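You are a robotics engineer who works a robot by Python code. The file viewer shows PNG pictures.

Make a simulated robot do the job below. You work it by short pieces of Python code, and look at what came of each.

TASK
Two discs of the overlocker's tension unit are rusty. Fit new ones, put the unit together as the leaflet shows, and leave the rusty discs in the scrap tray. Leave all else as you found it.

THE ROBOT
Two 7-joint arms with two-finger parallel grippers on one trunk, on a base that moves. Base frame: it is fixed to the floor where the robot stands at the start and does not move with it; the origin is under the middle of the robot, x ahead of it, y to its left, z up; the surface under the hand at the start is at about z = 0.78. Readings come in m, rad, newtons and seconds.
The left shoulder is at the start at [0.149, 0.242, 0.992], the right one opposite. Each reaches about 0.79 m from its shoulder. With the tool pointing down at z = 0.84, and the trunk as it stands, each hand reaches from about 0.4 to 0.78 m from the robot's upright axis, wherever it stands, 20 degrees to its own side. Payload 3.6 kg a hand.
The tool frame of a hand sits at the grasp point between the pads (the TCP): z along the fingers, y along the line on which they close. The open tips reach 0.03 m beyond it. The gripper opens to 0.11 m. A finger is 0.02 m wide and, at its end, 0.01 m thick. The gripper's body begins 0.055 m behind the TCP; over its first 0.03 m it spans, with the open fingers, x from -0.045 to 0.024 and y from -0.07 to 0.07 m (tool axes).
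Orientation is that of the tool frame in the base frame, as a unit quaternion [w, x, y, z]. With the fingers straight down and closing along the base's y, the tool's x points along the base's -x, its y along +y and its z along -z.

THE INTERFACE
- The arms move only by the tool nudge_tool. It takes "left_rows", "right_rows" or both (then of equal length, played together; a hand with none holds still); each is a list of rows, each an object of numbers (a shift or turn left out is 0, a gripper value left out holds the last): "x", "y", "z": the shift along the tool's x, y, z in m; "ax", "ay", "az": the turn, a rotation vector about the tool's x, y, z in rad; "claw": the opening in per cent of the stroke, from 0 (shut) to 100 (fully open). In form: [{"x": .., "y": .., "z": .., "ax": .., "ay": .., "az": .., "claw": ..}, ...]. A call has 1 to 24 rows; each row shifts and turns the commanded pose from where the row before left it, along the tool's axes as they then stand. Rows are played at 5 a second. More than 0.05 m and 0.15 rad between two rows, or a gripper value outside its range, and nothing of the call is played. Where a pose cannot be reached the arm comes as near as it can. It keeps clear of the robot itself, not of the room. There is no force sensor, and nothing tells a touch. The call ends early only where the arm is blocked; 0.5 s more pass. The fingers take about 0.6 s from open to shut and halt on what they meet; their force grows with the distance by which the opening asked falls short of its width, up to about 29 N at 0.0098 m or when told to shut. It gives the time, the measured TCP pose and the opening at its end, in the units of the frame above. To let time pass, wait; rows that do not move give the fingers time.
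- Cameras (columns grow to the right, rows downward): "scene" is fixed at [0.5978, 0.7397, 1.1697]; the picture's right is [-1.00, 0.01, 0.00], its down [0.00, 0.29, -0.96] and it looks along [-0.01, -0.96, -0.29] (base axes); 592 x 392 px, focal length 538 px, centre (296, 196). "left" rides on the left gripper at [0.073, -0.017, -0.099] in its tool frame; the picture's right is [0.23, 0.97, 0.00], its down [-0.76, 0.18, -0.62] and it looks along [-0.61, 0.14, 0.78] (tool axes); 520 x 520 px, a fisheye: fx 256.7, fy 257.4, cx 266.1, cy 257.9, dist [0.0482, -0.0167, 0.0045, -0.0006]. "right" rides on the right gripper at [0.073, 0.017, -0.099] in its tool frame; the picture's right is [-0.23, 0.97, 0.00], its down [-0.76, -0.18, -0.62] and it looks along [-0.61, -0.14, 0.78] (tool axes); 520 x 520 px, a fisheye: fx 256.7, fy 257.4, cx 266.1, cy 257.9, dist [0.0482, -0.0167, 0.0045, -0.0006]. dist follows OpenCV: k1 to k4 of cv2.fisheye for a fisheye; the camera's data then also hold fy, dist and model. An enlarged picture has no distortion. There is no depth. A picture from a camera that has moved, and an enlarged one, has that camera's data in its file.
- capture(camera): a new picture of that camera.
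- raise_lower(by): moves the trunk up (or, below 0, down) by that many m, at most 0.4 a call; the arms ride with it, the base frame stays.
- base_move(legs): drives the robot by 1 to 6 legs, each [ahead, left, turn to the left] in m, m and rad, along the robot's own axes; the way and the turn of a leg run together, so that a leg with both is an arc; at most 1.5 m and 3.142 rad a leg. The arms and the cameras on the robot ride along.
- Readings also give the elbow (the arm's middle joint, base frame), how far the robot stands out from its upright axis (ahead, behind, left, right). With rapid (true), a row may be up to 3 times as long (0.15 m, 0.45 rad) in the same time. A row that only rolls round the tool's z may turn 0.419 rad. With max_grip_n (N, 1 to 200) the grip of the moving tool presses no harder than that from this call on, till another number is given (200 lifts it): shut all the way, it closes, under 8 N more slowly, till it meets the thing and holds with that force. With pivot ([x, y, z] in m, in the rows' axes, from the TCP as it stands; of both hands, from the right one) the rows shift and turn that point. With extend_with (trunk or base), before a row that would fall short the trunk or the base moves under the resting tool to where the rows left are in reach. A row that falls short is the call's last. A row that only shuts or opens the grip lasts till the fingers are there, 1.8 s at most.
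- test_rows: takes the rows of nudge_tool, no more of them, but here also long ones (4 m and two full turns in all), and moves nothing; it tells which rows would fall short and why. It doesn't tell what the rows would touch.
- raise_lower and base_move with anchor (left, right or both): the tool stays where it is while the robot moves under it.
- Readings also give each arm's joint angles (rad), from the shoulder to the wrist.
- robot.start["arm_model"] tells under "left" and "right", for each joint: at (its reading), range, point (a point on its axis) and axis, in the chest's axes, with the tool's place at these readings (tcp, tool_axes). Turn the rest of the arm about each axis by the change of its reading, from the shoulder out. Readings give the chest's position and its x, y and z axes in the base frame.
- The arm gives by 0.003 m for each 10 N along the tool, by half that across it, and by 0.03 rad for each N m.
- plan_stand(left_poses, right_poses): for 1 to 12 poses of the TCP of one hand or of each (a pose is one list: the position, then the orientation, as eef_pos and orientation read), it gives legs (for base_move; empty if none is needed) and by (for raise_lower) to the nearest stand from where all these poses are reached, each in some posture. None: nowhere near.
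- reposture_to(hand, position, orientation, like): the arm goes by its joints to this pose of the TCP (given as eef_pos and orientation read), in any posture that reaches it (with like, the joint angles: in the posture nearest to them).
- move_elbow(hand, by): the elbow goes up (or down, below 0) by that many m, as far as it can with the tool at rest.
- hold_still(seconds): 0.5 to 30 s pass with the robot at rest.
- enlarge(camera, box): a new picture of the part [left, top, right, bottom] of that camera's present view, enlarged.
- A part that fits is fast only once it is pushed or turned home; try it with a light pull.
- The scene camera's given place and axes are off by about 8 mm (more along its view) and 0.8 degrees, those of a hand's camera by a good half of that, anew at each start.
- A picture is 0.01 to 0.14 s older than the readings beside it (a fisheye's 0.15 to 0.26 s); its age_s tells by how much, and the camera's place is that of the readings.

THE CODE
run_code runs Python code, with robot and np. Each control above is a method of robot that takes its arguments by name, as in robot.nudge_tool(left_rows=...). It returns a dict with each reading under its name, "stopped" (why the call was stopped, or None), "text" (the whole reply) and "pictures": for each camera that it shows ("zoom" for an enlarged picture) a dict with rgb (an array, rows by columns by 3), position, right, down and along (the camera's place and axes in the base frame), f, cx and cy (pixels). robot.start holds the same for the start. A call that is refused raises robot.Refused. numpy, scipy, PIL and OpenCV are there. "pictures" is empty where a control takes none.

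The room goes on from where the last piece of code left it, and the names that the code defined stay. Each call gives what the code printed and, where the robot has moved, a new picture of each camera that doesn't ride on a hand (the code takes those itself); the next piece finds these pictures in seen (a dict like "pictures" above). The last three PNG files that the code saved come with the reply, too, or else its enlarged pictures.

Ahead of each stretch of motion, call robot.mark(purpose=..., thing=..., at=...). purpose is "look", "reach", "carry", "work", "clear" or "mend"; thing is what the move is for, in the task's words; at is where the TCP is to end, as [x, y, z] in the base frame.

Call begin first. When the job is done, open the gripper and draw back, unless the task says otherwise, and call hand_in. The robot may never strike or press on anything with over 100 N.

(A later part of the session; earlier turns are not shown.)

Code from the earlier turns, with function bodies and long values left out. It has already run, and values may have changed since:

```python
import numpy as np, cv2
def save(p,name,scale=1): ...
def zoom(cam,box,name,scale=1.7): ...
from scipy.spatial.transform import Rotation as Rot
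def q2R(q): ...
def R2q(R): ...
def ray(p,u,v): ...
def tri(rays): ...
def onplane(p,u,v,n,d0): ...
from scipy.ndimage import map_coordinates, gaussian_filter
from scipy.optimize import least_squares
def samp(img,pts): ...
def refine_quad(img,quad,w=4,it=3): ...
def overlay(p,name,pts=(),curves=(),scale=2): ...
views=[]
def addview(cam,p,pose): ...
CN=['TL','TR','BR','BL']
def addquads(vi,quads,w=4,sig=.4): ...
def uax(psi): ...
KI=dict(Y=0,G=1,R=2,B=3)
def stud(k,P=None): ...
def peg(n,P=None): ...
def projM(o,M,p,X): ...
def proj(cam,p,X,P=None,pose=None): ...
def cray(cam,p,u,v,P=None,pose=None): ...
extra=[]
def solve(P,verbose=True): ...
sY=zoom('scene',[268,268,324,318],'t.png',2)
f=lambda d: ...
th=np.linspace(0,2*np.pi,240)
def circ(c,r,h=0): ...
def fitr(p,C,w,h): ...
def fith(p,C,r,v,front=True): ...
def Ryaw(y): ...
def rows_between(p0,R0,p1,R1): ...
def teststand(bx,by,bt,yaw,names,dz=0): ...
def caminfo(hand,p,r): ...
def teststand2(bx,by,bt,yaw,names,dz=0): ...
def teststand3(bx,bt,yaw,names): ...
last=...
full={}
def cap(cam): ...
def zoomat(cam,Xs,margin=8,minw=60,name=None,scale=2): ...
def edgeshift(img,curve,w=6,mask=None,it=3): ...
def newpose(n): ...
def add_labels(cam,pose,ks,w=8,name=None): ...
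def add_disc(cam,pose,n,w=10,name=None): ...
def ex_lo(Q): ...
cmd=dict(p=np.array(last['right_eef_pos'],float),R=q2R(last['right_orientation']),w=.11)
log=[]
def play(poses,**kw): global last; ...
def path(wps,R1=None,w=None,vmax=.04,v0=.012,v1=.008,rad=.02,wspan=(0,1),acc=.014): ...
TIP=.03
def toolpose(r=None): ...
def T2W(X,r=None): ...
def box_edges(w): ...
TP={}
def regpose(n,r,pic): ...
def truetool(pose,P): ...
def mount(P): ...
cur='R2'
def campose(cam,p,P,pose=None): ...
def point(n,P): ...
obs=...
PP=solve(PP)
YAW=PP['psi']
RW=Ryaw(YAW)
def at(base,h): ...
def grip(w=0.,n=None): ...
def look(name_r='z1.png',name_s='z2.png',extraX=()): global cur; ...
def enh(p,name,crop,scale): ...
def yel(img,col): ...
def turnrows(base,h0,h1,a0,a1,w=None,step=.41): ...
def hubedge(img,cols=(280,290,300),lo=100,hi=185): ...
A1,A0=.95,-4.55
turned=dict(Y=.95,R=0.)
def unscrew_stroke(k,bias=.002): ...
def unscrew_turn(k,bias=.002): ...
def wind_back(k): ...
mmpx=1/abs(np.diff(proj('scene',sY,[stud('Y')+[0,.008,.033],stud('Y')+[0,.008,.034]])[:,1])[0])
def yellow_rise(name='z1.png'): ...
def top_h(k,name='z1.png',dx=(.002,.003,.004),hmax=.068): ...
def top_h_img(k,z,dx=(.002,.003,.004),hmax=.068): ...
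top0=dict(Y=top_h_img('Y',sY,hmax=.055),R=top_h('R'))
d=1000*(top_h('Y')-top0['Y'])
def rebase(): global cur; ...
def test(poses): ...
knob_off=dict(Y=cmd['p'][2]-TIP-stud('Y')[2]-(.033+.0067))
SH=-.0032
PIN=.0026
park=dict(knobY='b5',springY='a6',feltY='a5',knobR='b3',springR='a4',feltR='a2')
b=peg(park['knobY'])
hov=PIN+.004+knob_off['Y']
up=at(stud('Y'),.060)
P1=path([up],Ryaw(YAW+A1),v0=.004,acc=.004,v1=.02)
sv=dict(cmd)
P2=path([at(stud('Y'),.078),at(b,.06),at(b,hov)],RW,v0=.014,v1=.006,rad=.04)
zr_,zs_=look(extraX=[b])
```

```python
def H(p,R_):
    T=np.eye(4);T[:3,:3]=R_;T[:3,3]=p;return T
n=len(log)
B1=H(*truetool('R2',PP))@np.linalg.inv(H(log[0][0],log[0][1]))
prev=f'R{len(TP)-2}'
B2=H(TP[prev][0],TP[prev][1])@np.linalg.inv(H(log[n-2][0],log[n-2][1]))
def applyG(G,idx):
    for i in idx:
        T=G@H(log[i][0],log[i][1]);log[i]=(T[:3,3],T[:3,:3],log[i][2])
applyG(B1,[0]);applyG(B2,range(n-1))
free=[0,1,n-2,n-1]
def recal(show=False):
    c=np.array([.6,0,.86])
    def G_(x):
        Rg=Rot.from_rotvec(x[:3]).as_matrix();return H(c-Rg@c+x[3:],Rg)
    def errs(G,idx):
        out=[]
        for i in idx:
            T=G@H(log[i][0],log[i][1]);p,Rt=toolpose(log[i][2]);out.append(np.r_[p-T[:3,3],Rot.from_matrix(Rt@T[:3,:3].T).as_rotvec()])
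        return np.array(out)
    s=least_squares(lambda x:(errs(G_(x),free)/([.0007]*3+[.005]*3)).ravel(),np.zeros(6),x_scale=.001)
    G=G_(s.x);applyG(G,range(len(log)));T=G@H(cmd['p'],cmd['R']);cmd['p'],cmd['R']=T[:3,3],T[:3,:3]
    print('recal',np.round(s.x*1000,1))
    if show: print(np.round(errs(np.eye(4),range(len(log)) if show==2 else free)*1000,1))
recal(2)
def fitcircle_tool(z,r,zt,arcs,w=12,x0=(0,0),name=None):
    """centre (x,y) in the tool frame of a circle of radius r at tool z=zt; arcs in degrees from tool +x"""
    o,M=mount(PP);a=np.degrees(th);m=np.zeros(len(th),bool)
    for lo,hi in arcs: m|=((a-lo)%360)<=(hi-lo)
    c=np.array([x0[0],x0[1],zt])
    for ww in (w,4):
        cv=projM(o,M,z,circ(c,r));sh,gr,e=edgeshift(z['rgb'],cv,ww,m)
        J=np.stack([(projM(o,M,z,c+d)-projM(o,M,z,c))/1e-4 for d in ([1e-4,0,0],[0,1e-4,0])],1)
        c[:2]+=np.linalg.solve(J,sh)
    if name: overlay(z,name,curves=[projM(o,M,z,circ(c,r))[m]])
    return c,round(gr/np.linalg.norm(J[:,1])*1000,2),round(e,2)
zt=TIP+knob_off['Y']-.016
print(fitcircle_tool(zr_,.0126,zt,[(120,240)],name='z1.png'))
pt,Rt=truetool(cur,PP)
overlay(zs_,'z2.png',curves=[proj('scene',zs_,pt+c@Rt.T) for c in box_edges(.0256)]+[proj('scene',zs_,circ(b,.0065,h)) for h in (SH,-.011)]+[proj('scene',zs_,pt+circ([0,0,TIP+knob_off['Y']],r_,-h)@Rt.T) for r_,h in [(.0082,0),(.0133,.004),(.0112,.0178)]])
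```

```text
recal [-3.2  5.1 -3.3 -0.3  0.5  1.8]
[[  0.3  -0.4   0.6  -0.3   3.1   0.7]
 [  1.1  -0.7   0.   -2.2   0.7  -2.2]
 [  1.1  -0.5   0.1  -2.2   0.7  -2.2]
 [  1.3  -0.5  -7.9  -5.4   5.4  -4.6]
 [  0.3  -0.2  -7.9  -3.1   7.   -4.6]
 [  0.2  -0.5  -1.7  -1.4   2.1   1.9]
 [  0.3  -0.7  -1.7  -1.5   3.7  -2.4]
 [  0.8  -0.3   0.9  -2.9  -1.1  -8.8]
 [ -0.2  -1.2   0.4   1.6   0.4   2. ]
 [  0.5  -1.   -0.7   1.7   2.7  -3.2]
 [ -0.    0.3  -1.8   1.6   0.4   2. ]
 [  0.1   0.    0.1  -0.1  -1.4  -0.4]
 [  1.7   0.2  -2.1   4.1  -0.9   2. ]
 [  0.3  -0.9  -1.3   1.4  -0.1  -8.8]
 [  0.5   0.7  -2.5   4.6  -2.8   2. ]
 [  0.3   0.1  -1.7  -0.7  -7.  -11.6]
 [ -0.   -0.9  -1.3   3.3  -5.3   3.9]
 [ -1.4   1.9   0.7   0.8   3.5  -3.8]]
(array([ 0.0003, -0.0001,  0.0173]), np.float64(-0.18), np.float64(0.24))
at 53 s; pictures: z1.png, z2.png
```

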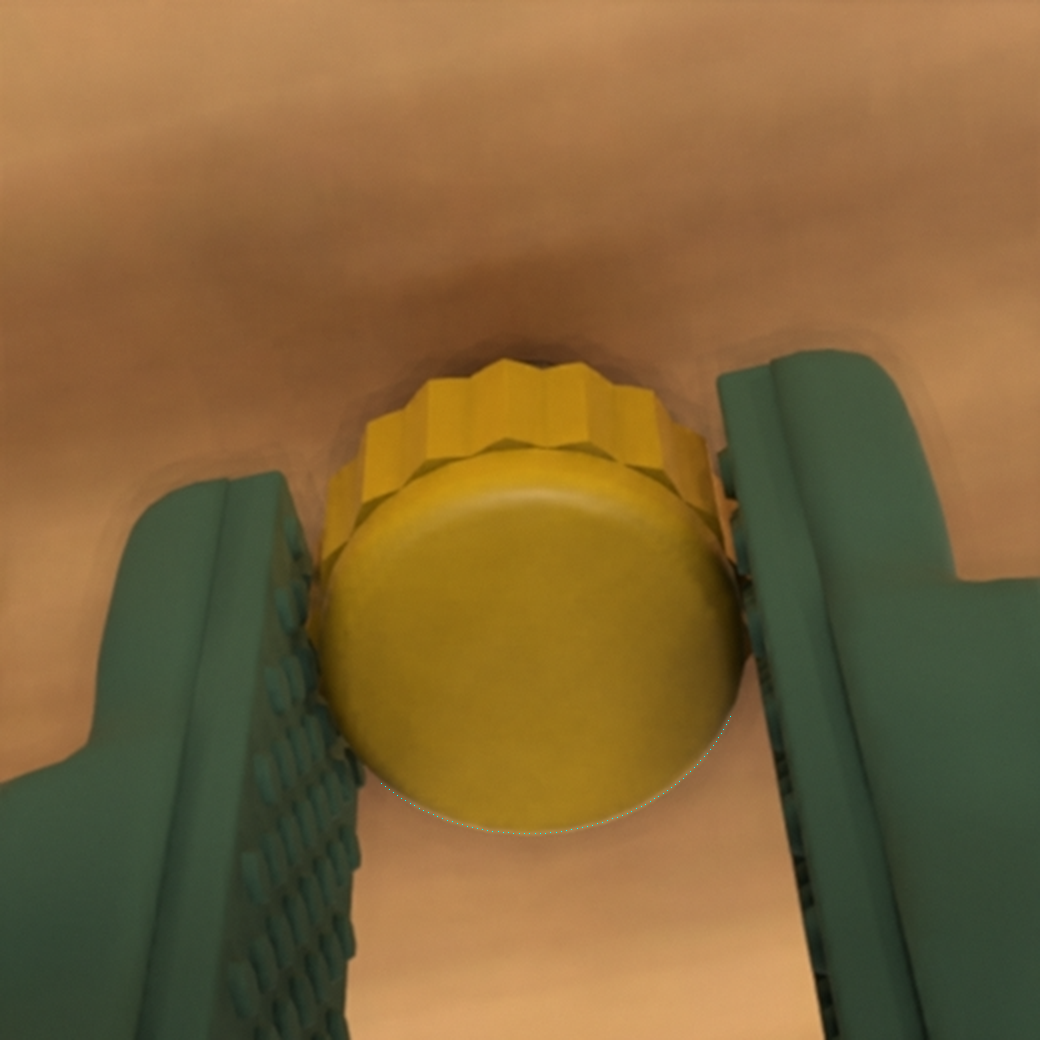

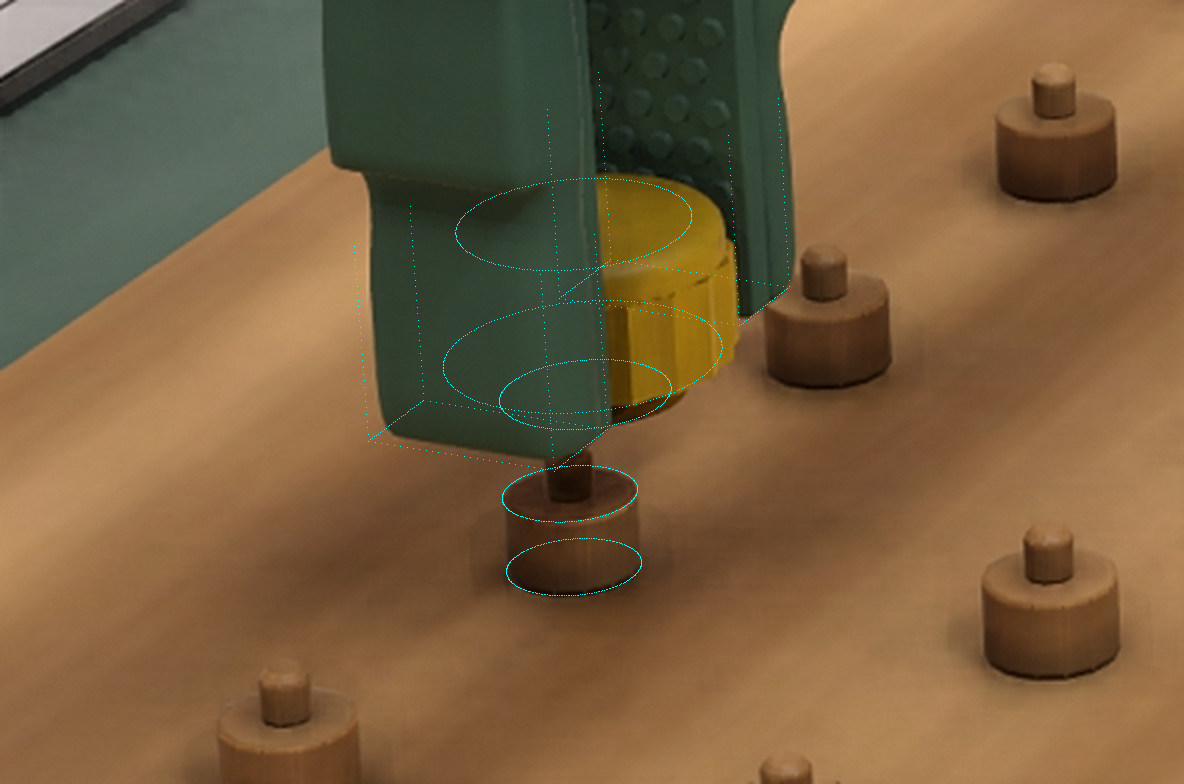

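```python
def aim(base,h,off=(0,0),tweak=(0,0,0),pose=None):
    """command that brings the point (off in tool x,y, at the tips) to h over base, given the present tracking error"""
    pt,Rt=truetool(pose or cur,PP);now=pt+Rt@np.array([off[0],off[1],TIP])+np.array(tweak)
    nowc=cmd['p']+cmd['R']@np.array([off[0],off[1],TIP])
    return np.asarray(base)+[0,0,h]-(now-nowc)-RW@np.array([off[0],off[1],TIP])
tw=(-.0006,0,.0002)
t1=aim(b,PIN+.002+knob_off['Y'],(.0003,0),tw);t2=aim(b,SH+.0003+knob_off['Y'],(.0003,0),tw)
play([(t1,RW,None),(t1*.7+t2*.3,RW,None),(t1*.3+t2*.7,RW,None),(t2,RW,None)])
zr_,zs_=look(extraX=[b])
print(truetool(cur,PP)[0]-at(b,SH+knob_off['Y']))
```

```text
t 53.7 cmd [ 0.7357 -0.0754  0.8312] err mm [-0.8  0.6 -0.5] rot [ 0.     0.002 -0.003] w 0.0256 stopped None
[ 0.0016 -0.0016 -0.0008]
at 54 s; pictures: scene, z1.png, z2.png
```

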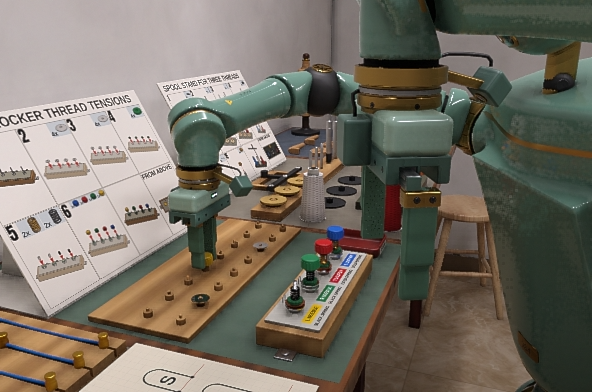

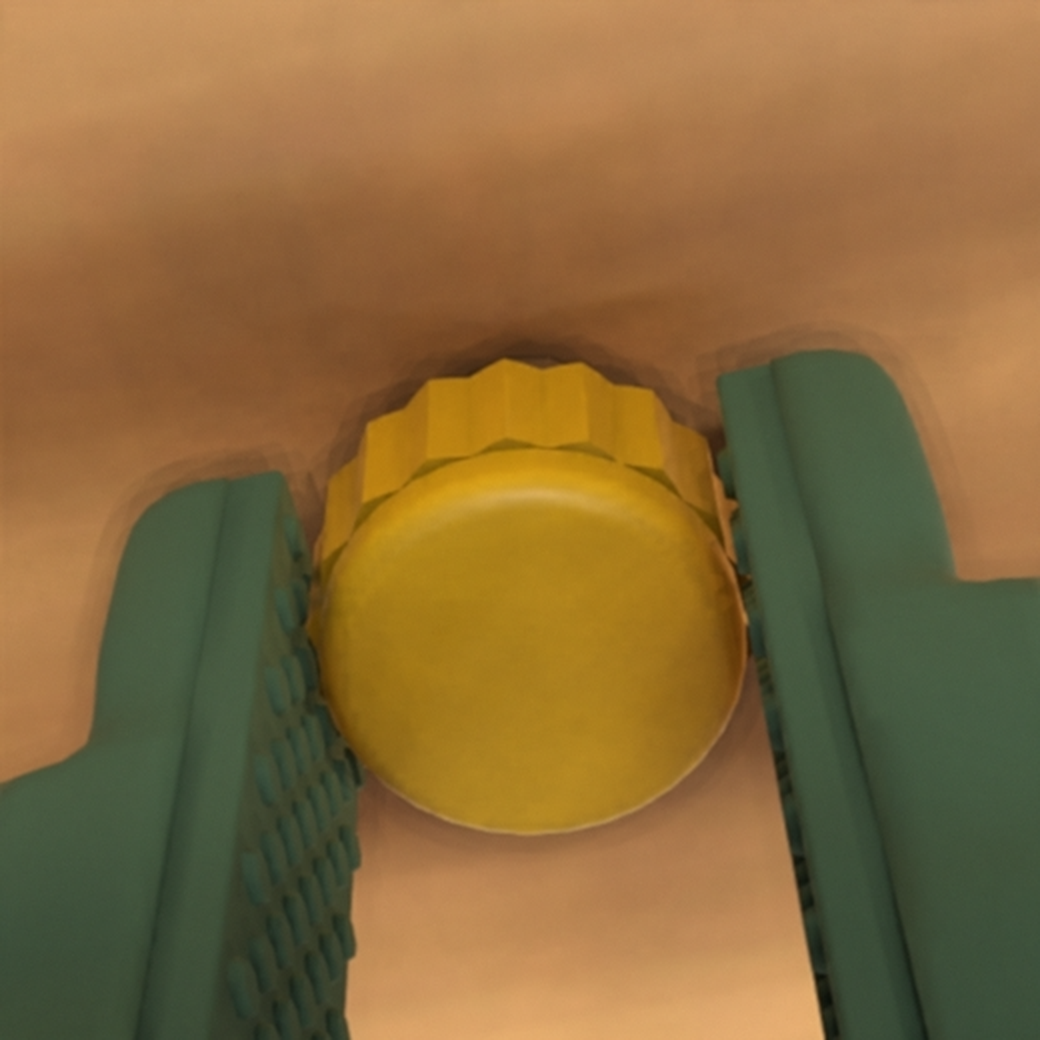

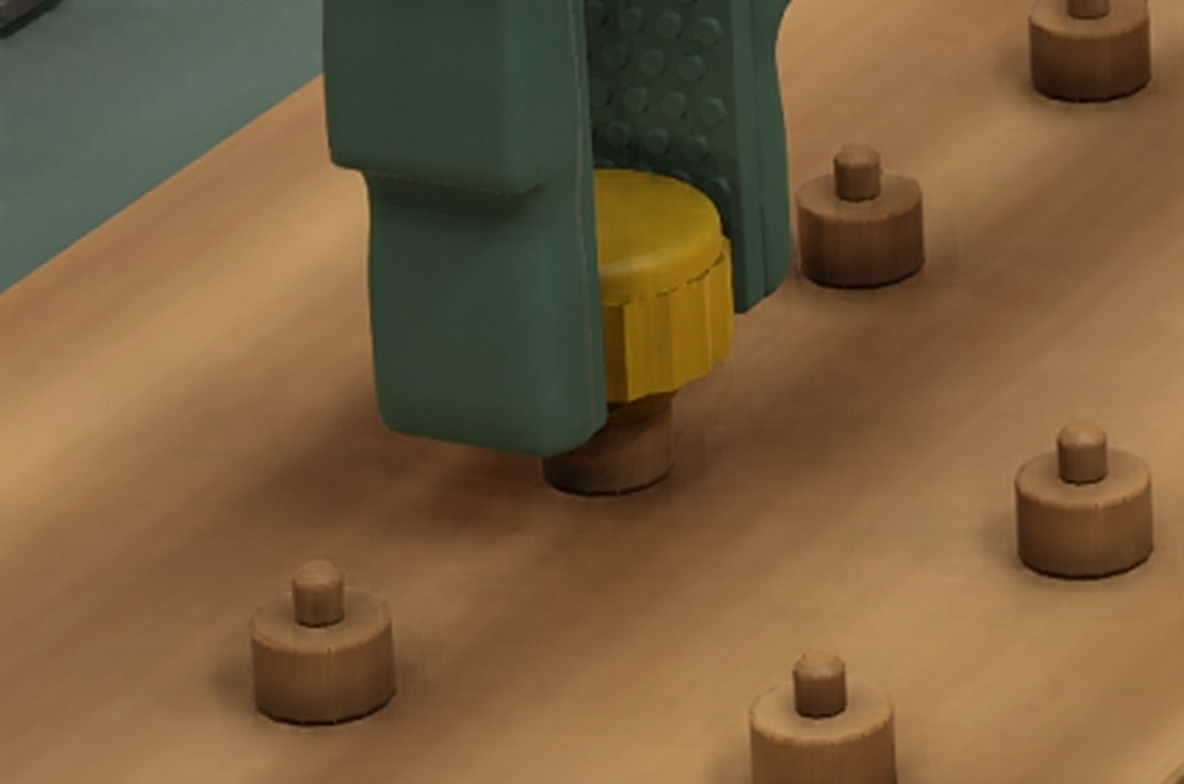

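```python
save(full['right'],'r.png',2)
def pegcurves(n): return [circ(peg(n),.0065,-.011),circ(peg(n),.0063,SH-.0003),circ(peg(n),.0023,.0005)]
for n_,nm in (('b4','z1.png'),('a5','z2.png')):
    z=zoomat('right',np.concatenate(pegcurves(n_)),margin=6)
    overlay(z,nm,curves=[proj('right',z,c)[::3] for c in pegcurves(n_)])
```

```text
at 54 s; pictures: r.png, z1.png, z2.png
```

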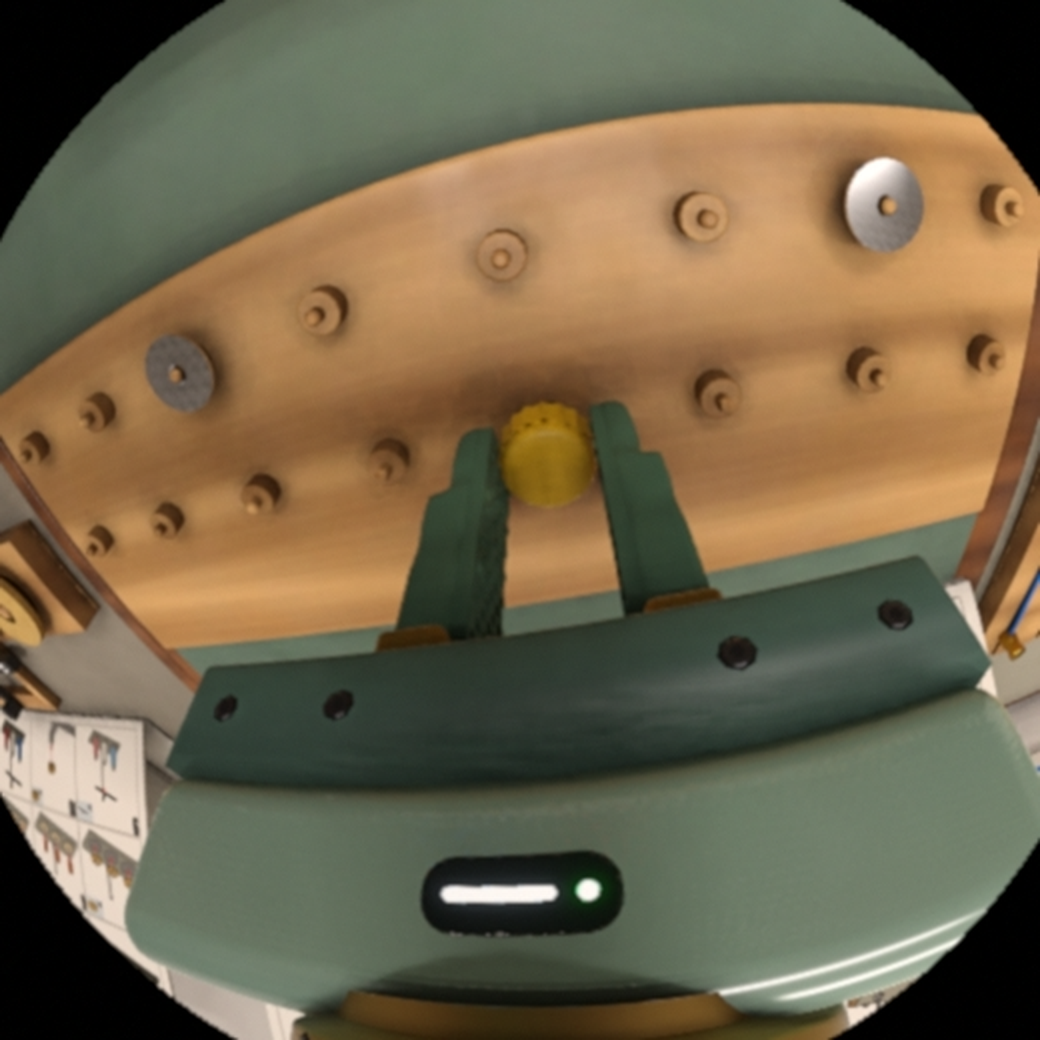

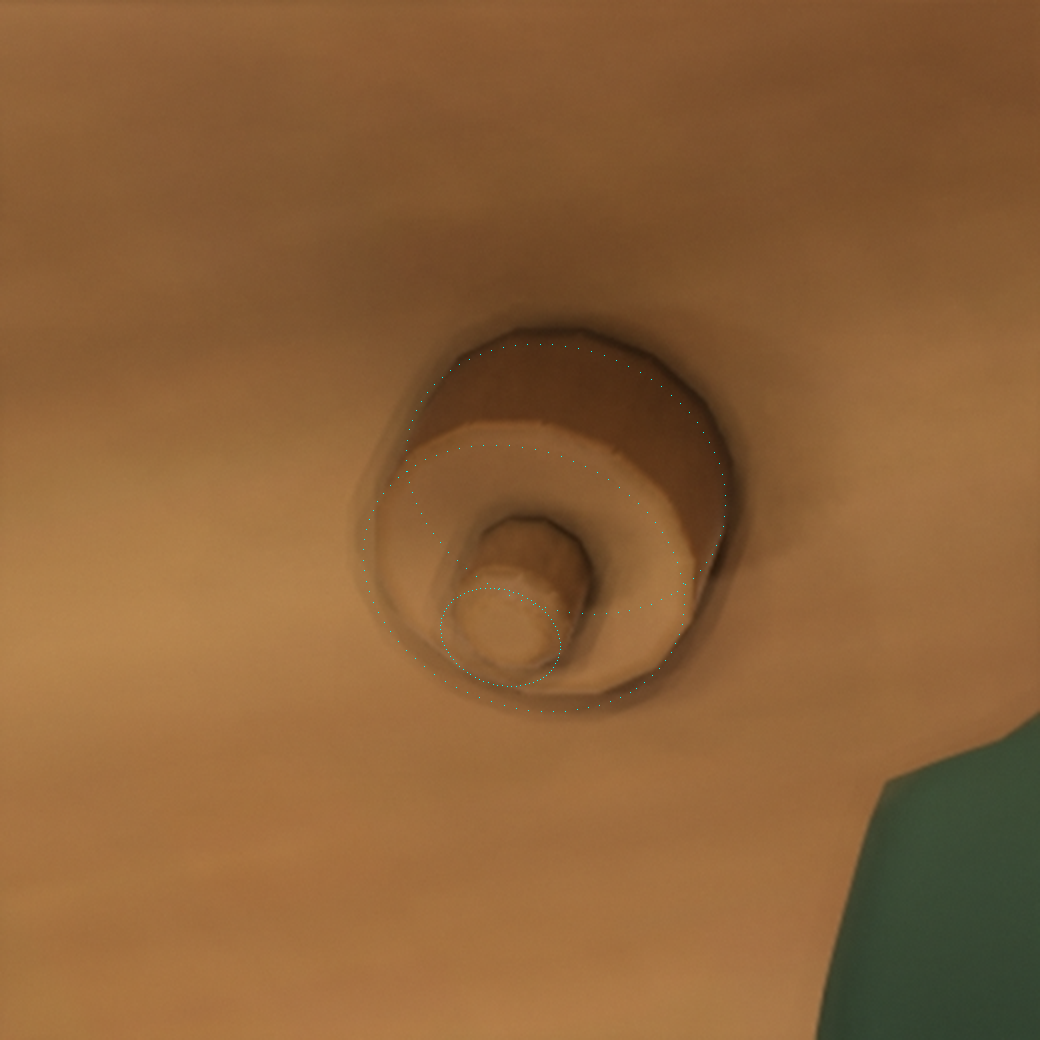

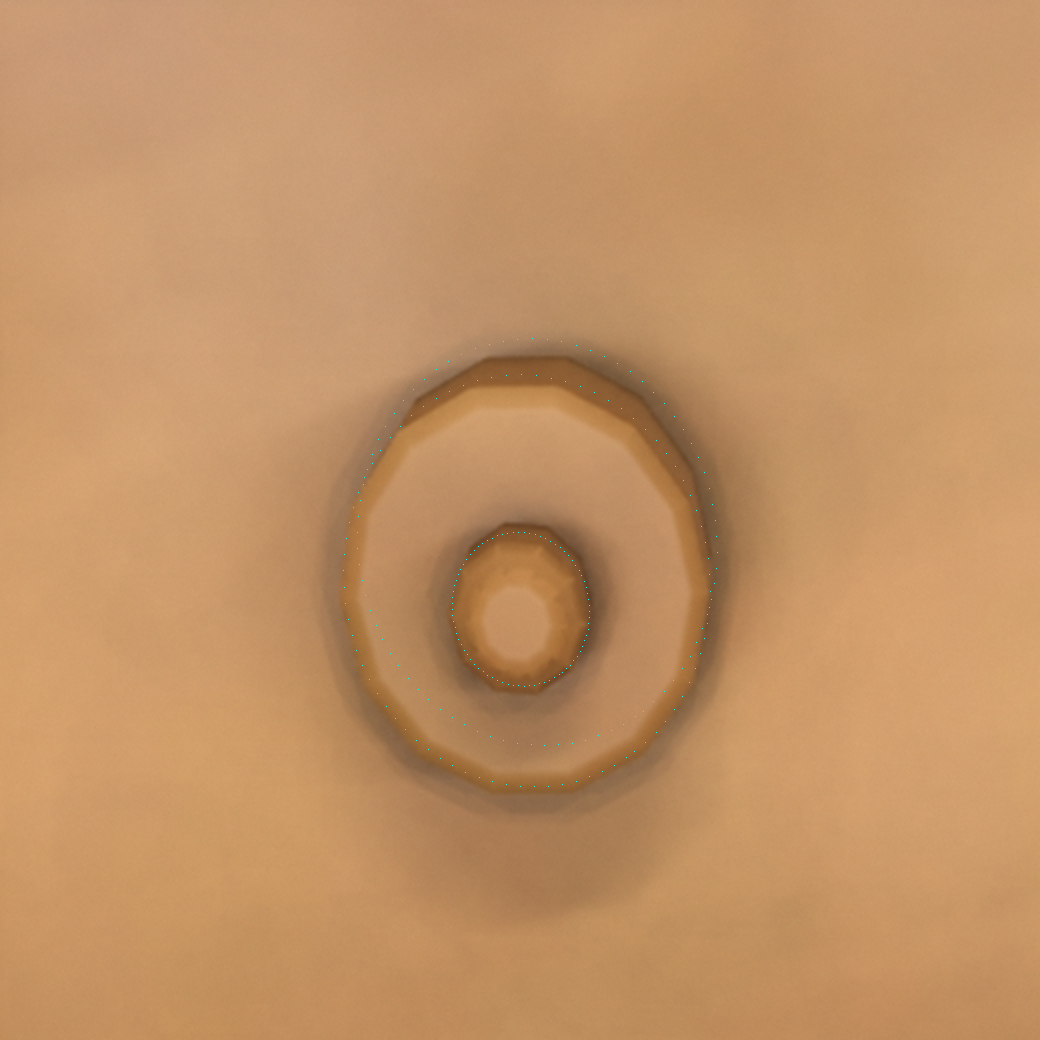

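```python
from scipy.spatial import ConvexHull
def hull(uv,n=200):
    h=uv[ConvexHull(uv).vertices];h=np.r_[h,h[:1]];s=np.r_[0,np.cumsum(np.linalg.norm(np.diff(h,axis=0),axis=1))]
    t=np.linspace(0,s[-1],n,endpoint=False);return np.stack([np.interp(t,s,h[:,0]),np.interp(t,s,h[:,1])],1)
def coarse_shift(img,curve,w):
    t=np.gradient(curve,axis=0);n=np.stack([t[:,1],-t[:,0]],1);n/=np.linalg.norm(n,axis=1,keepdims=True)
    g=gaussian_filter(img.astype(float).mean(2),1.5);gy,gx=np.gradient(g);best=(-1,None)
    for du in range(-w,w+1):
        P_=curve[None]+np.stack([np.full(2*w+1,du),np.arange(-w,w+1)],1)[:,None,:]
        i=np.clip(P_[...,1].astype(int),0,g.shape[0]-1);j=np.clip(P_[...,0].astype(int),0,g.shape[1]-1)
        sc=np.sqrt(np.abs(gx[i,j]*n[:,0]+gy[i,j]*n[:,1])).mean(1);k=sc.argmax()
        if sc[k]>best[0]: best=(sc[k],np.array([du,k-w],float))
    return best[1]
def feat_peg(n,name=None):
    X=np.r_[circ(peg(n),.00635,-.011),circ(peg(n),.00635,SH-.0006)]
    z=zoomat('right',X,margin=8,minw=80);cv=hull(proj('right',z,X));s0=coarse_shift(z['rgb'],cv,20)
    sh,gr,e=edgeshift(z['rgb'],cv+s0,3);sh=sh+s0
    if name: overlay(z,name,curves=[cv+sh])
    c=peg(n)+[0,0,-.007]
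    return [(z,c,proj('right',z,c)+sh,1.2)]
def feat_disc(n,name=None):
    c=peg(n)+[0,0,-.0003];X=circ(c,.013);z=zoomat('right',X,margin=8,minw=80);cv=proj('right',z,X);s0=coarse_shift(z['rgb'],cv,20)
    sh,gr,e=edgeshift(z['rgb'],cv+s0,3);sh=sh+s0
    if name: overlay(z,name,curves=[cv+sh])
    return [(z,c,proj('right',z,c)+sh,1.)]
def feat_label(k,name=None):
    X=np.array([point(k+c,PP) for c in CN]);z=zoomat('right',X,margin=8,minw=80);q=proj('right',z,X)
    cv=hull(np.concatenate([np.linspace(q[i],q[(i+1)%4],5) for i in range(4)]));s0=coarse_shift(z['rgb'],cv,20)
    r_=refine_quad(z['rgb'],q+s0,7)
    if name: overlay(z,name,r_)
    return [(z,x,uv,.7) for x,uv in zip(X,r_)]
def locate(names,verbose=True):
    F=[]
    for n in names:
        try: F+=feat_label(n) if n in KI else feat_disc(n[1:]) if n[0]=='d' else feat_peg(n)
        except Exception as e_: print('no',n,str(e_)[:40])
    def res(x):
        Q=dict(PP);Q.update({f'{cur}_{i}':x[i] for i in range(6)});o,M=campose('right',None,Q,cur)
        return np.r_[np.concatenate([(projM(o,M,z,X)-uv)/s for z,X,uv,s in F]),x[:3]/.0015,x[3:]/.0008]
    s=least_squares(res,np.zeros(6),x_scale=.001,loss='soft_l1',f_scale=1.5)
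    for i in range(6): PP[f'{cur}_{i}']=s.x[i]
    pt,Rt=truetool(cur,PP)
    if verbose: print(' locate corr mm',np.round(s.x[3:]*1000,2),'mrad',np.round(s.x[:3]*1000,1),'res',np.round(np.abs(s.fun[:-6]).max(),1),np.round(s.fun[:-6].std(),2),'tip err vs cmd',np.round(1000*(pt+Rt[:,2]*TIP-cmd['p']-cmd['R'][:,2]*TIP),1))
    return F
_=feat_peg('b4','z1.png');_=feat_peg('a6','z2.png')
F=locate(['b4','b6','b3','b7','a4','a5','a6','da3','da7'])
pt,Rt=truetool(cur,PP);print(pt+Rt[:,2]*TIP-b)
print([np.round(proj('right',z,X)-uv,1) for z,X,uv,s in F])
overlay(zs_,'z3.png',curves=[proj('scene',zs_,pt+c@Rt.T) for c in box_edges(.0256)]+[proj('scene',zs_,circ(b,.0065,h)) for h in (-.011,)]+[proj('scene',zs_,pt+circ([0.0003,0,TIP+knob_off['Y']],r_,-h)@Rt.T) for r_,h in [(.0082,0),(.0133,.004),(.0112,.0178)]])
```

```text
locate corr mm [-0.38  0.44  2.58] mrad [ 0.5  0.9 -0.1] res 4.3 1.41 tip err vs cmd [-1.3  1.1  2. ]
[ 0.0011 -0.0011  0.0019]
[array([ 0.9, -1.1]), array([0.7, 0.2]), array([ 0.8, -0.3]), array([-0.9,  0.1]), array([ 0.6, -1.4]), array([-5.1,  2. ]), array([2. , 1.3]), array([-2.3,  0.5]), array([-0. , -1.2])]
at 54 s; pictures: z1.png, z2.png, z3.png
```

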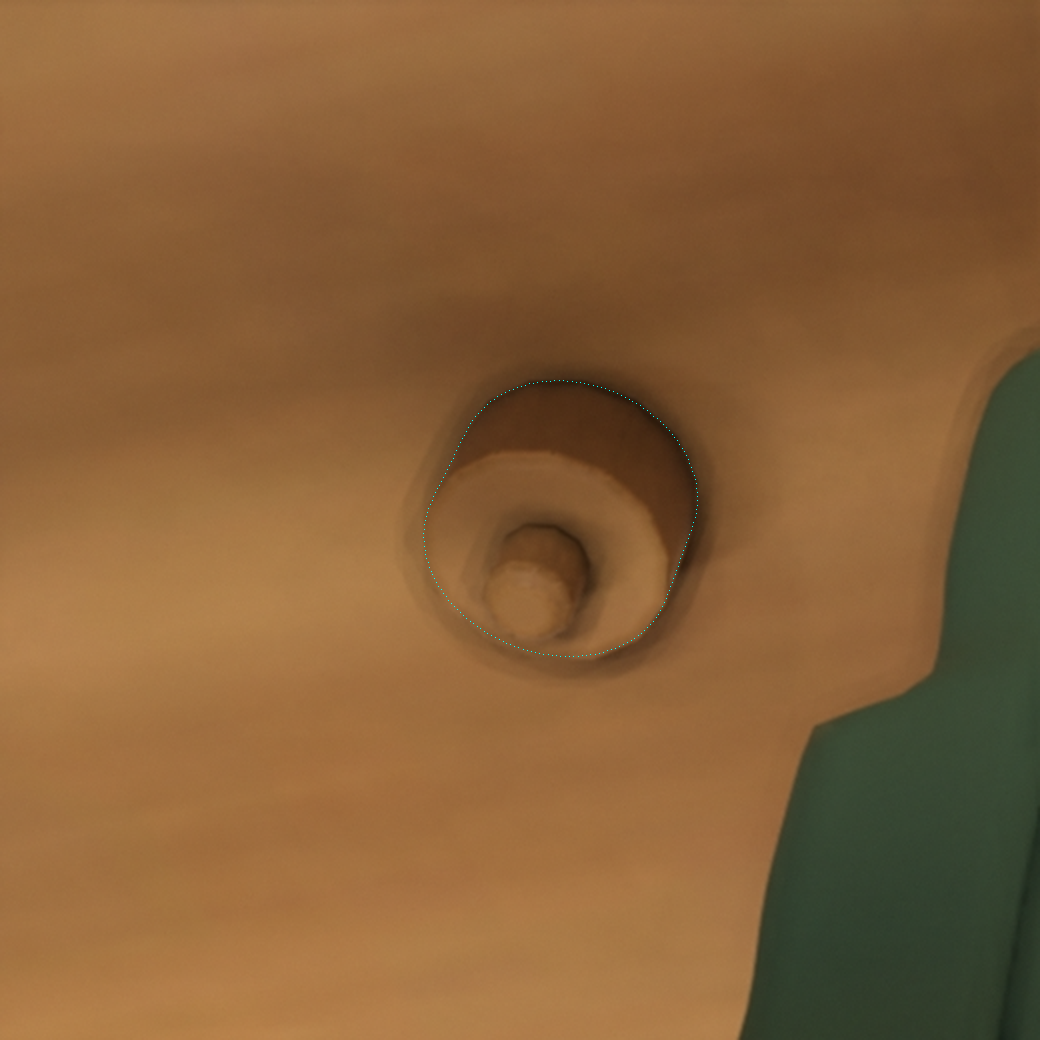

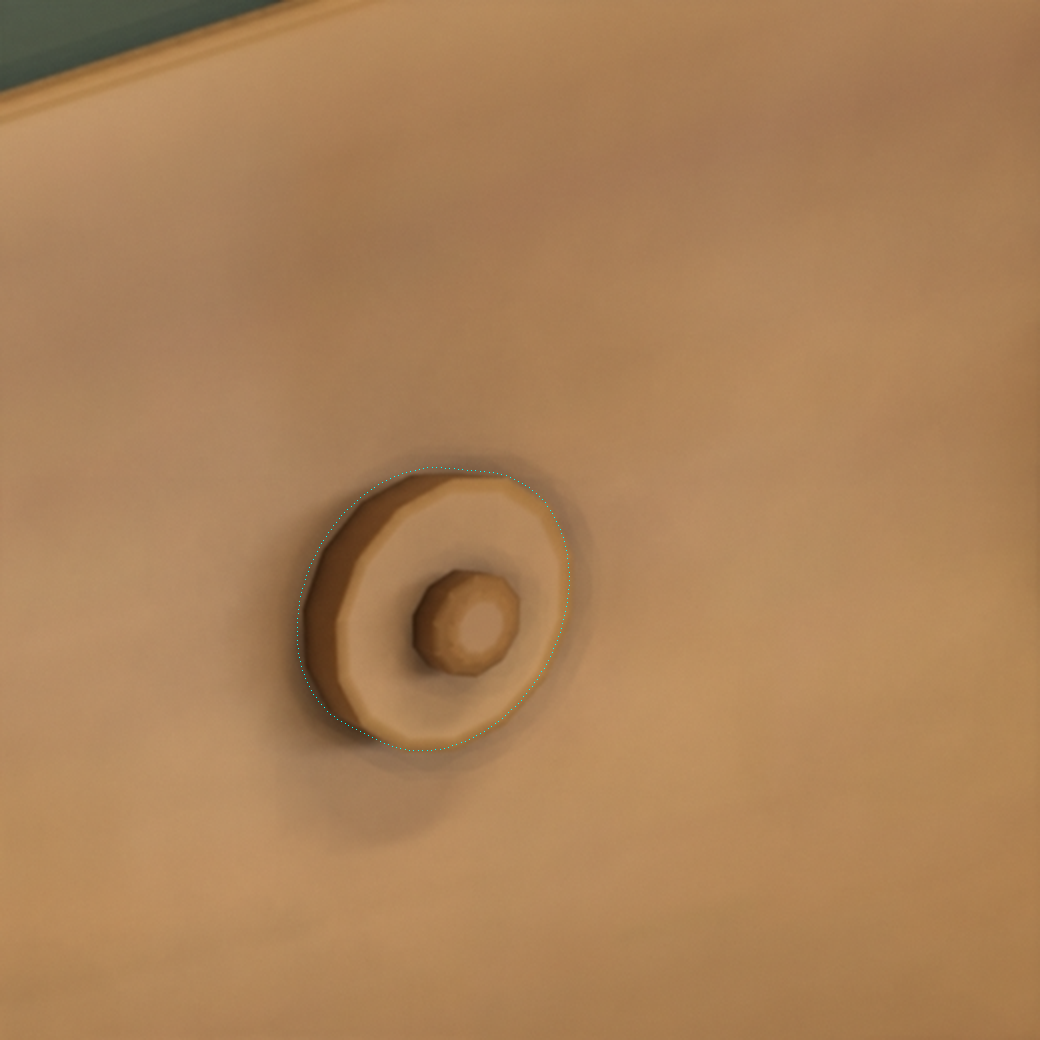

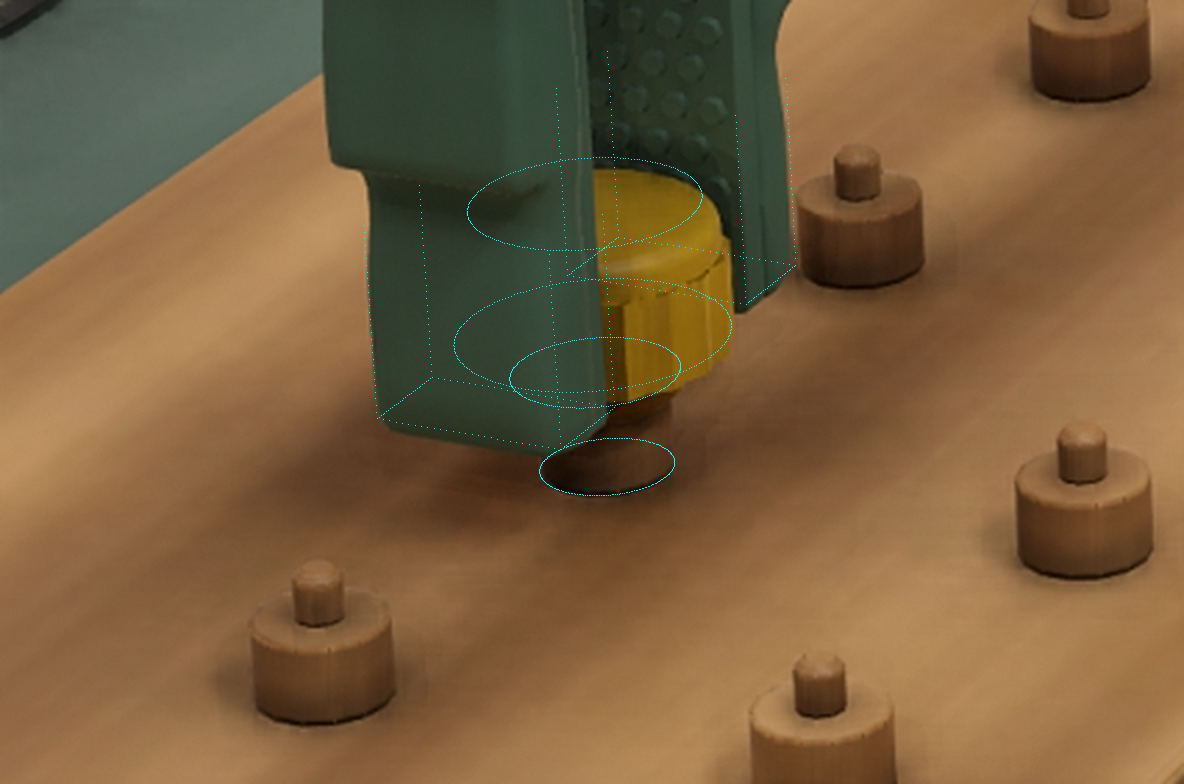

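```python
_point1=point
def point(n,P):
    if n[0]=='P': return peg(n[1:],P)+[0,0,-.007]
    if n[0]=='D': return peg(n[1:],P)+[0,0,-.0003]
    return _point1(n,P)
for nm,(z,X,uv,s) in zip(['Pb4','Pb6','Pb3','Pb7','Pa4','Pa5','Pa6','Da3','Da7'],F):
    obs.append((addview('right',z,cur),nm,uv[0],uv[1],1.3))
vi=addview('scene',zs_,'S')
obs+=[(vi,f'F:{cur}:1:1',605/2,424/2,1.2),(vi,f'F:{cur}:1:-1',745/2,313/2,1.2)]
vi=addview('right',zr_,cur)
obs+=[(vi,f'F:{cur}:1:-1',280/2,470/2,1),(vi,f'F:{cur}:1:1',718/2,376/2,1)]
def solve(P,verbose=True):
    used={V['pose'] for V in views}|{o[1].split(':')[1] for o in obs if o[1][0]=='F'}
    isn=lambda k: k[0]=='R' and k[-2]=='_'
    keys=[k for k in P if not isn(k) or k[:-2] in used]
    def res(x):
        Q=dict(P);Q.update(zip(keys,x));r=[];cp={}
        for vi,n,u,v,s in obs:
            V=views[vi];key=(V['cam'],V['pose'])
            if key not in cp: cp[key]=campose(V['cam'],V['p'],Q,V['pose'])
            r+=list((projM(*cp[key],V['p'],point(n,Q))-[u,v])/s)
        for c,sr,st in (('scene',.009,.008),('left',.005,.003),('right',.005,.003)):
            r+=[Q[f'{c}{i}']/(sr if i<3 else st) for i in range(6)]
        r+=[Q[k]/(.0012 if int(k[-1])<3 else .0007) for k in keys if isn(k)]
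        for f in extra: r+=list(f(Q))
        return np.array(r)
    s=least_squares(res,[P[k] for k in keys],x_scale=.001,loss='soft_l1',f_scale=2)
    Q=dict(P);Q.update(zip(keys,s.x));sd=dict(zip(keys,np.sqrt(np.diag(np.linalg.pinv(s.jac.T@s.jac)))))
    if verbose:
        print('cost',s.cost,'n',len(s.fun));print(' '.join(f'{k}={Q[k]:.4f}({sd[k]*1000:.1f})' for k in keys if not isn(k)))
        e=s.fun[:2*len(obs)].reshape(-1,2)
        print('big',[(o[0],o[1],np.round(x*o[4],1)) for o,x in zip(obs,e) if np.abs(x).max()>1.7])
        for n in sorted(used):
            if n[0]=='R': print(n,np.round([Q[f'{n}_{i}']*1000 for i in range(6)],2))
    return Q
PPold=dict(PP);PP=solve(PP)
pt,Rt=truetool(cur,PP);b=peg('b5');print(pt+Rt[:,2]*TIP-b)
```

```text
cost 57.42680296533568 n 292
ux=0.5892(0.5) uy=0.0996(0.4) uz=0.8122(0.6) psi=-0.3719(1.6) pitch=0.0600(0.1) lw=0.0501(0.1) lh=0.0134(0.0) lo=0.0236(0.1) bx=0.6469(0.5) by=-0.1513(0.4) bz=0.8007(0.6) bpsi=-0.3721(1.6) bp=0.0520(0.1) bq=0.0520(0.1) scene0=-0.0093(0.8) scene1=0.0046(1.7) scene2=0.0018(1.4) scene3=0.0016(1.4) scene4=0.0002(0.8) scene5=0.0116(1.0) left0=-0.0045(3.6) left1=0.0021(2.7) left2=0.0025(2.0) left3=0.0014(0.8) left4=-0.0003(1.2) left5=0.0022(1.2) right0=0.0076(1.7) right1=-0.0033(1.3) right2=0.0035(1.3) right3=-0.0040(0.2) right4=-0.0005(0.3) right5=0.0012(0.3) fx=0.0098(0.1) fd=0.0009(0.1) fz=0.0298(0.2)
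big [(0, 'GBR', array([ 0.8, -0.4])), (20, 'F:R0:1:-1', array([ 0.5, -1.3])), (20, 'F:R0:-1:-1', array([ 1.4, -0.6])), (26, 'Pa5', array([-5.5,  2. ])), (27, 'Pa6', array([2.2, 1.2])), (28, 'Da3', array([-3.1,  0.7])), (30, 'F:R8:1:1', array([ 0.1, -4. ])), (30, 'F:R8:1:-1', array([ 0.6, -4. ]))]
R0 [-0.39 -0.02 -0.1   0.13 -0.13 -0.32]
R1 [ 0.09 -0.57  0.49 -0.07 -0.09  0.26]
R2 [ 0.35  0.04 -0.12  0.17  0.02 -0.92]
R8 [ 0.14  0.7  -0.19 -0.26  0.19  1.28]
[ 0.0014 -0.0012  0.0012]
at 54 s; pictures: none, as the robot has not moved
```

```python
YAW=PP['psi'];RW=Ryaw(YAW)
free.append(len(log)-1);recal()
def release(w,n=None):
    grip(w,n)
def hop(dst,h_hover,w=None,h_up=.03,z_travel=.885,R1=None,first=None,wspan=(0,1),down=.022,slow=.006):
    """up from here, across at travel height (tips), down to the hover over dst"""
    p=cmd['p'];e=at(dst,h_hover) if h_hover is not None else np.array(dst);zt=z_travel+TIP
    up=np.array([p[0],p[1],p[2]+h_up]);over=np.array([e[0],e[1],max(e[2]+down,min(zt,e[2]+.06))])
    a=np.array([p[0],p[1],max(p[2]+h_up+.02,min(zt,p[2]+.06))])
    sv=dict(cmd);P1=path([up],cmd['R'],None,v0=first or .006,acc=slow,v1=.03,vmax=.02)
    cmd['p']=up;P2=path([a,over,e],RW if R1 is None else R1,w,v0=.018,v1=.004,acc=.011,rad=.03,wspan=wspan);cmd.update(sv)
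    return P1+P2
robot.mark(purpose='clear',thing='yellow knob',at=list(cmd['p']+[0,0,.03]))
release(.035)
robot.mark(purpose='reach',thing='black spring on the yellow stud',at=list(at(stud('Y'),.022)))
play(hop(stud('Y'),.045,.026,h_up=.018))
free.append(len(log)-1)
zr_,zs_=look(extraX=[stud('Y')]);F=locate('YGR')
_=zoomat('scene',[peg('b5')+[0,0,.02],peg('b5')-[0,0,.012]],name='z3.png')
```

```text
recal [ 0.5  0.7 -0.5 -0.2  0.2 -0.1]
t 54.2 cmd [ 0.7354 -0.0753  0.831 ] err mm [-0.9 -0.3 -1.8] rot [-0.002  0.002 -0.003] w 0.0345 stopped None
t 57.3 cmd [0.5892 0.0996 0.8872] err mm [ 0.2 -1.  -2.2] rot [-0.003 -0.004 -0.006] w 0.0263 stopped None
 locate corr mm [-0.52  0.07  0.43] mrad [-0.1  0.3 -1.4] res 0.4 0.16 tip err vs cmd [-0.3 -1.1 -1.8]
at 57 s; pictures: scene, z1.png, z2.png, z3.png
```

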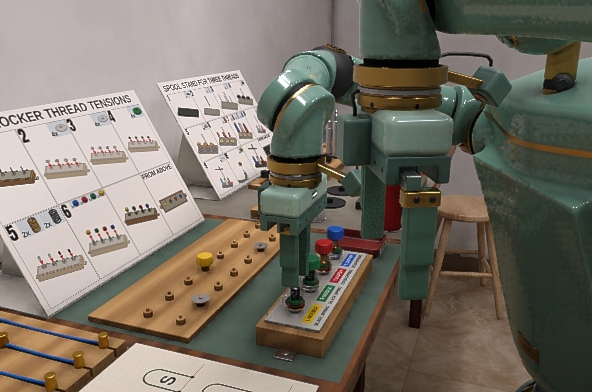

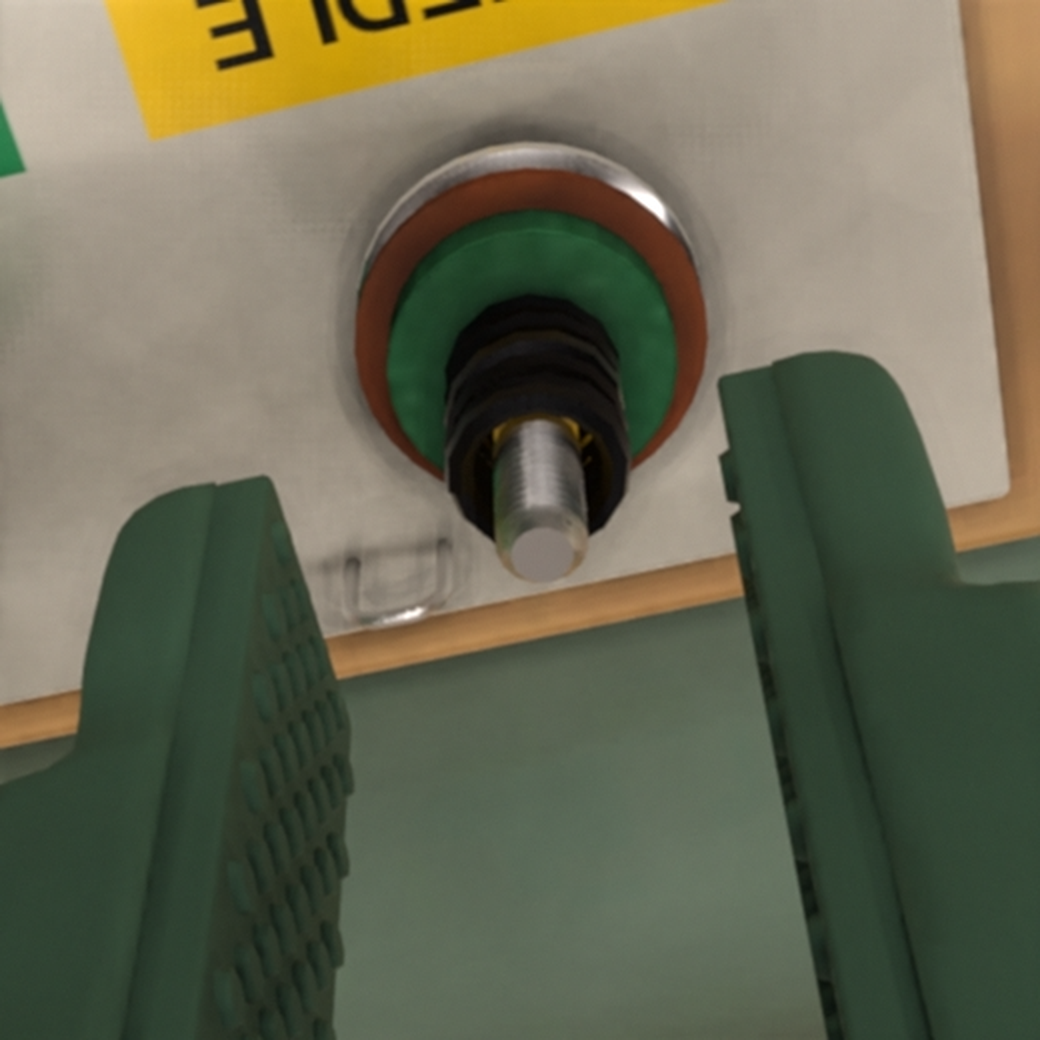

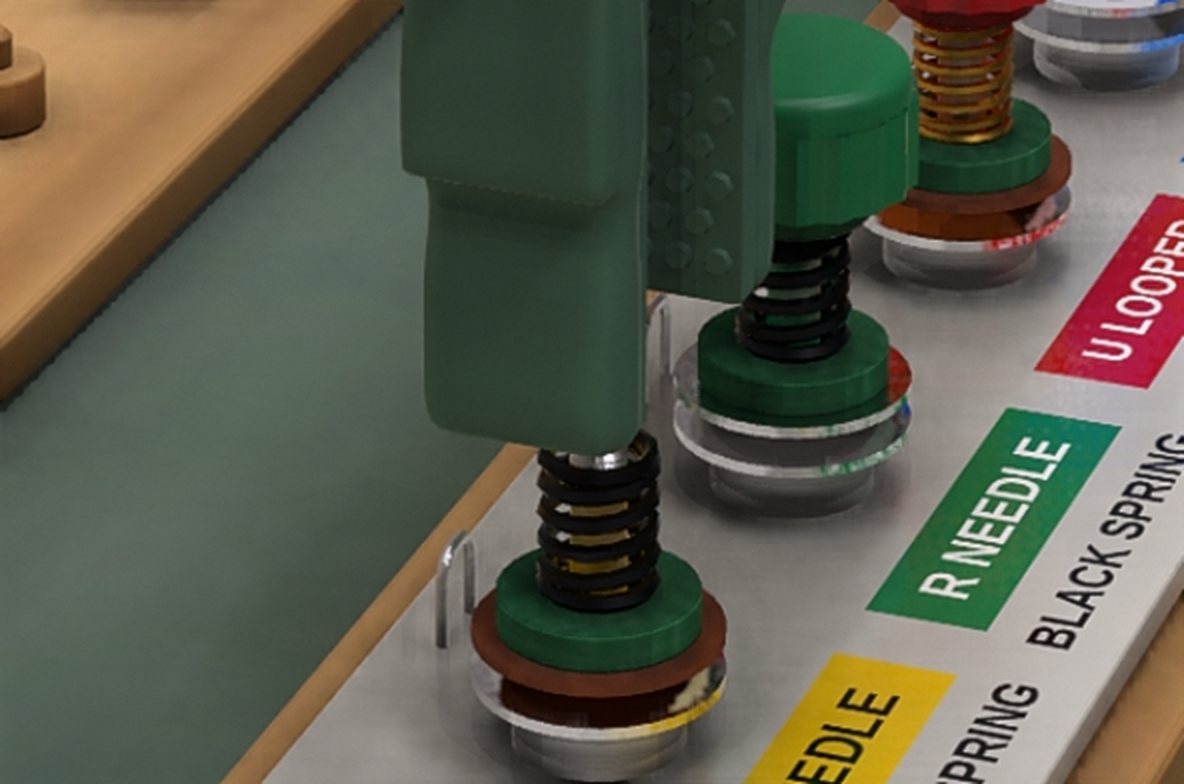

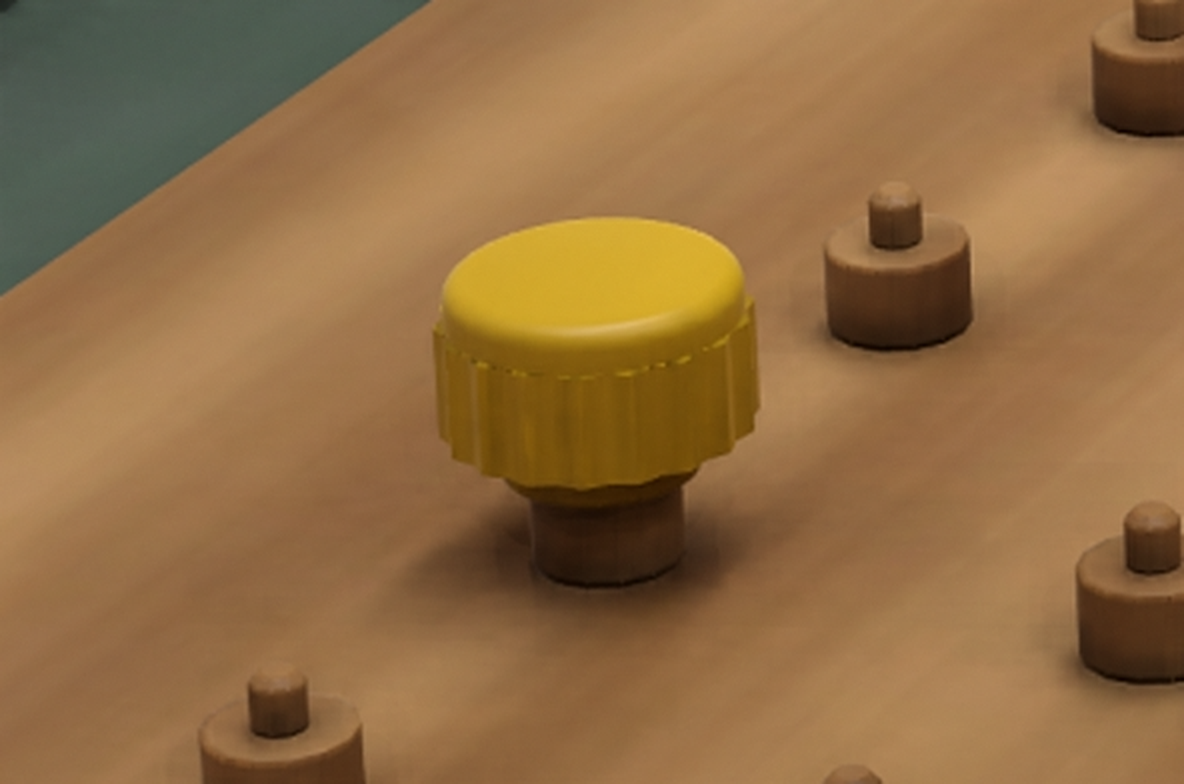

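```python
o,d=cray('right',zr_,541/2,554/2,pose=cur);X,e=tri([(o,d),(stud('Y'),np.array([0,0,1.]))]);print(X-stud('Y'),e)
ht=X[2]-stud('Y')[2]
sc_=np.linalg.norm(np.diff(proj('right',zr_,[X,X+.001*RW[:,1]]),axis=0))*2;print('px/mm',sc_,62/sc_,93/sc_)
def scene_overlay(z,name,more=()):
    pt,Rt=truetool(cur,PP)
    overlay(z,name,curves=[proj('scene',z,pt+c@Rt.T) for c in box_edges(last['right_gripper_width']+.0018)]+[proj('scene',z,c)[::2] for c in more])
scene_overlay(zs_,'z2.png',[circ(stud('Y'),r_,h) for r_,h in [(.013,.013),(.013,.007),(.0105,.017)]])
overlay(zr_,'z1.png',curves=[proj('right',zr_,circ(stud('Y'),r_,h))[::2] for r_,h in [(.013,.013),(.013,.007),(.0105,.017),(.002,ht),(.00625,.032)]])
```

```text
[-0.     -0.      0.0428] [np.float64(0.0), np.float64(0.0)]
px/mm 15.776015182498671 3.930016501808423 5.895024752712635
at 57 s; pictures: z2.png, z1.png
```

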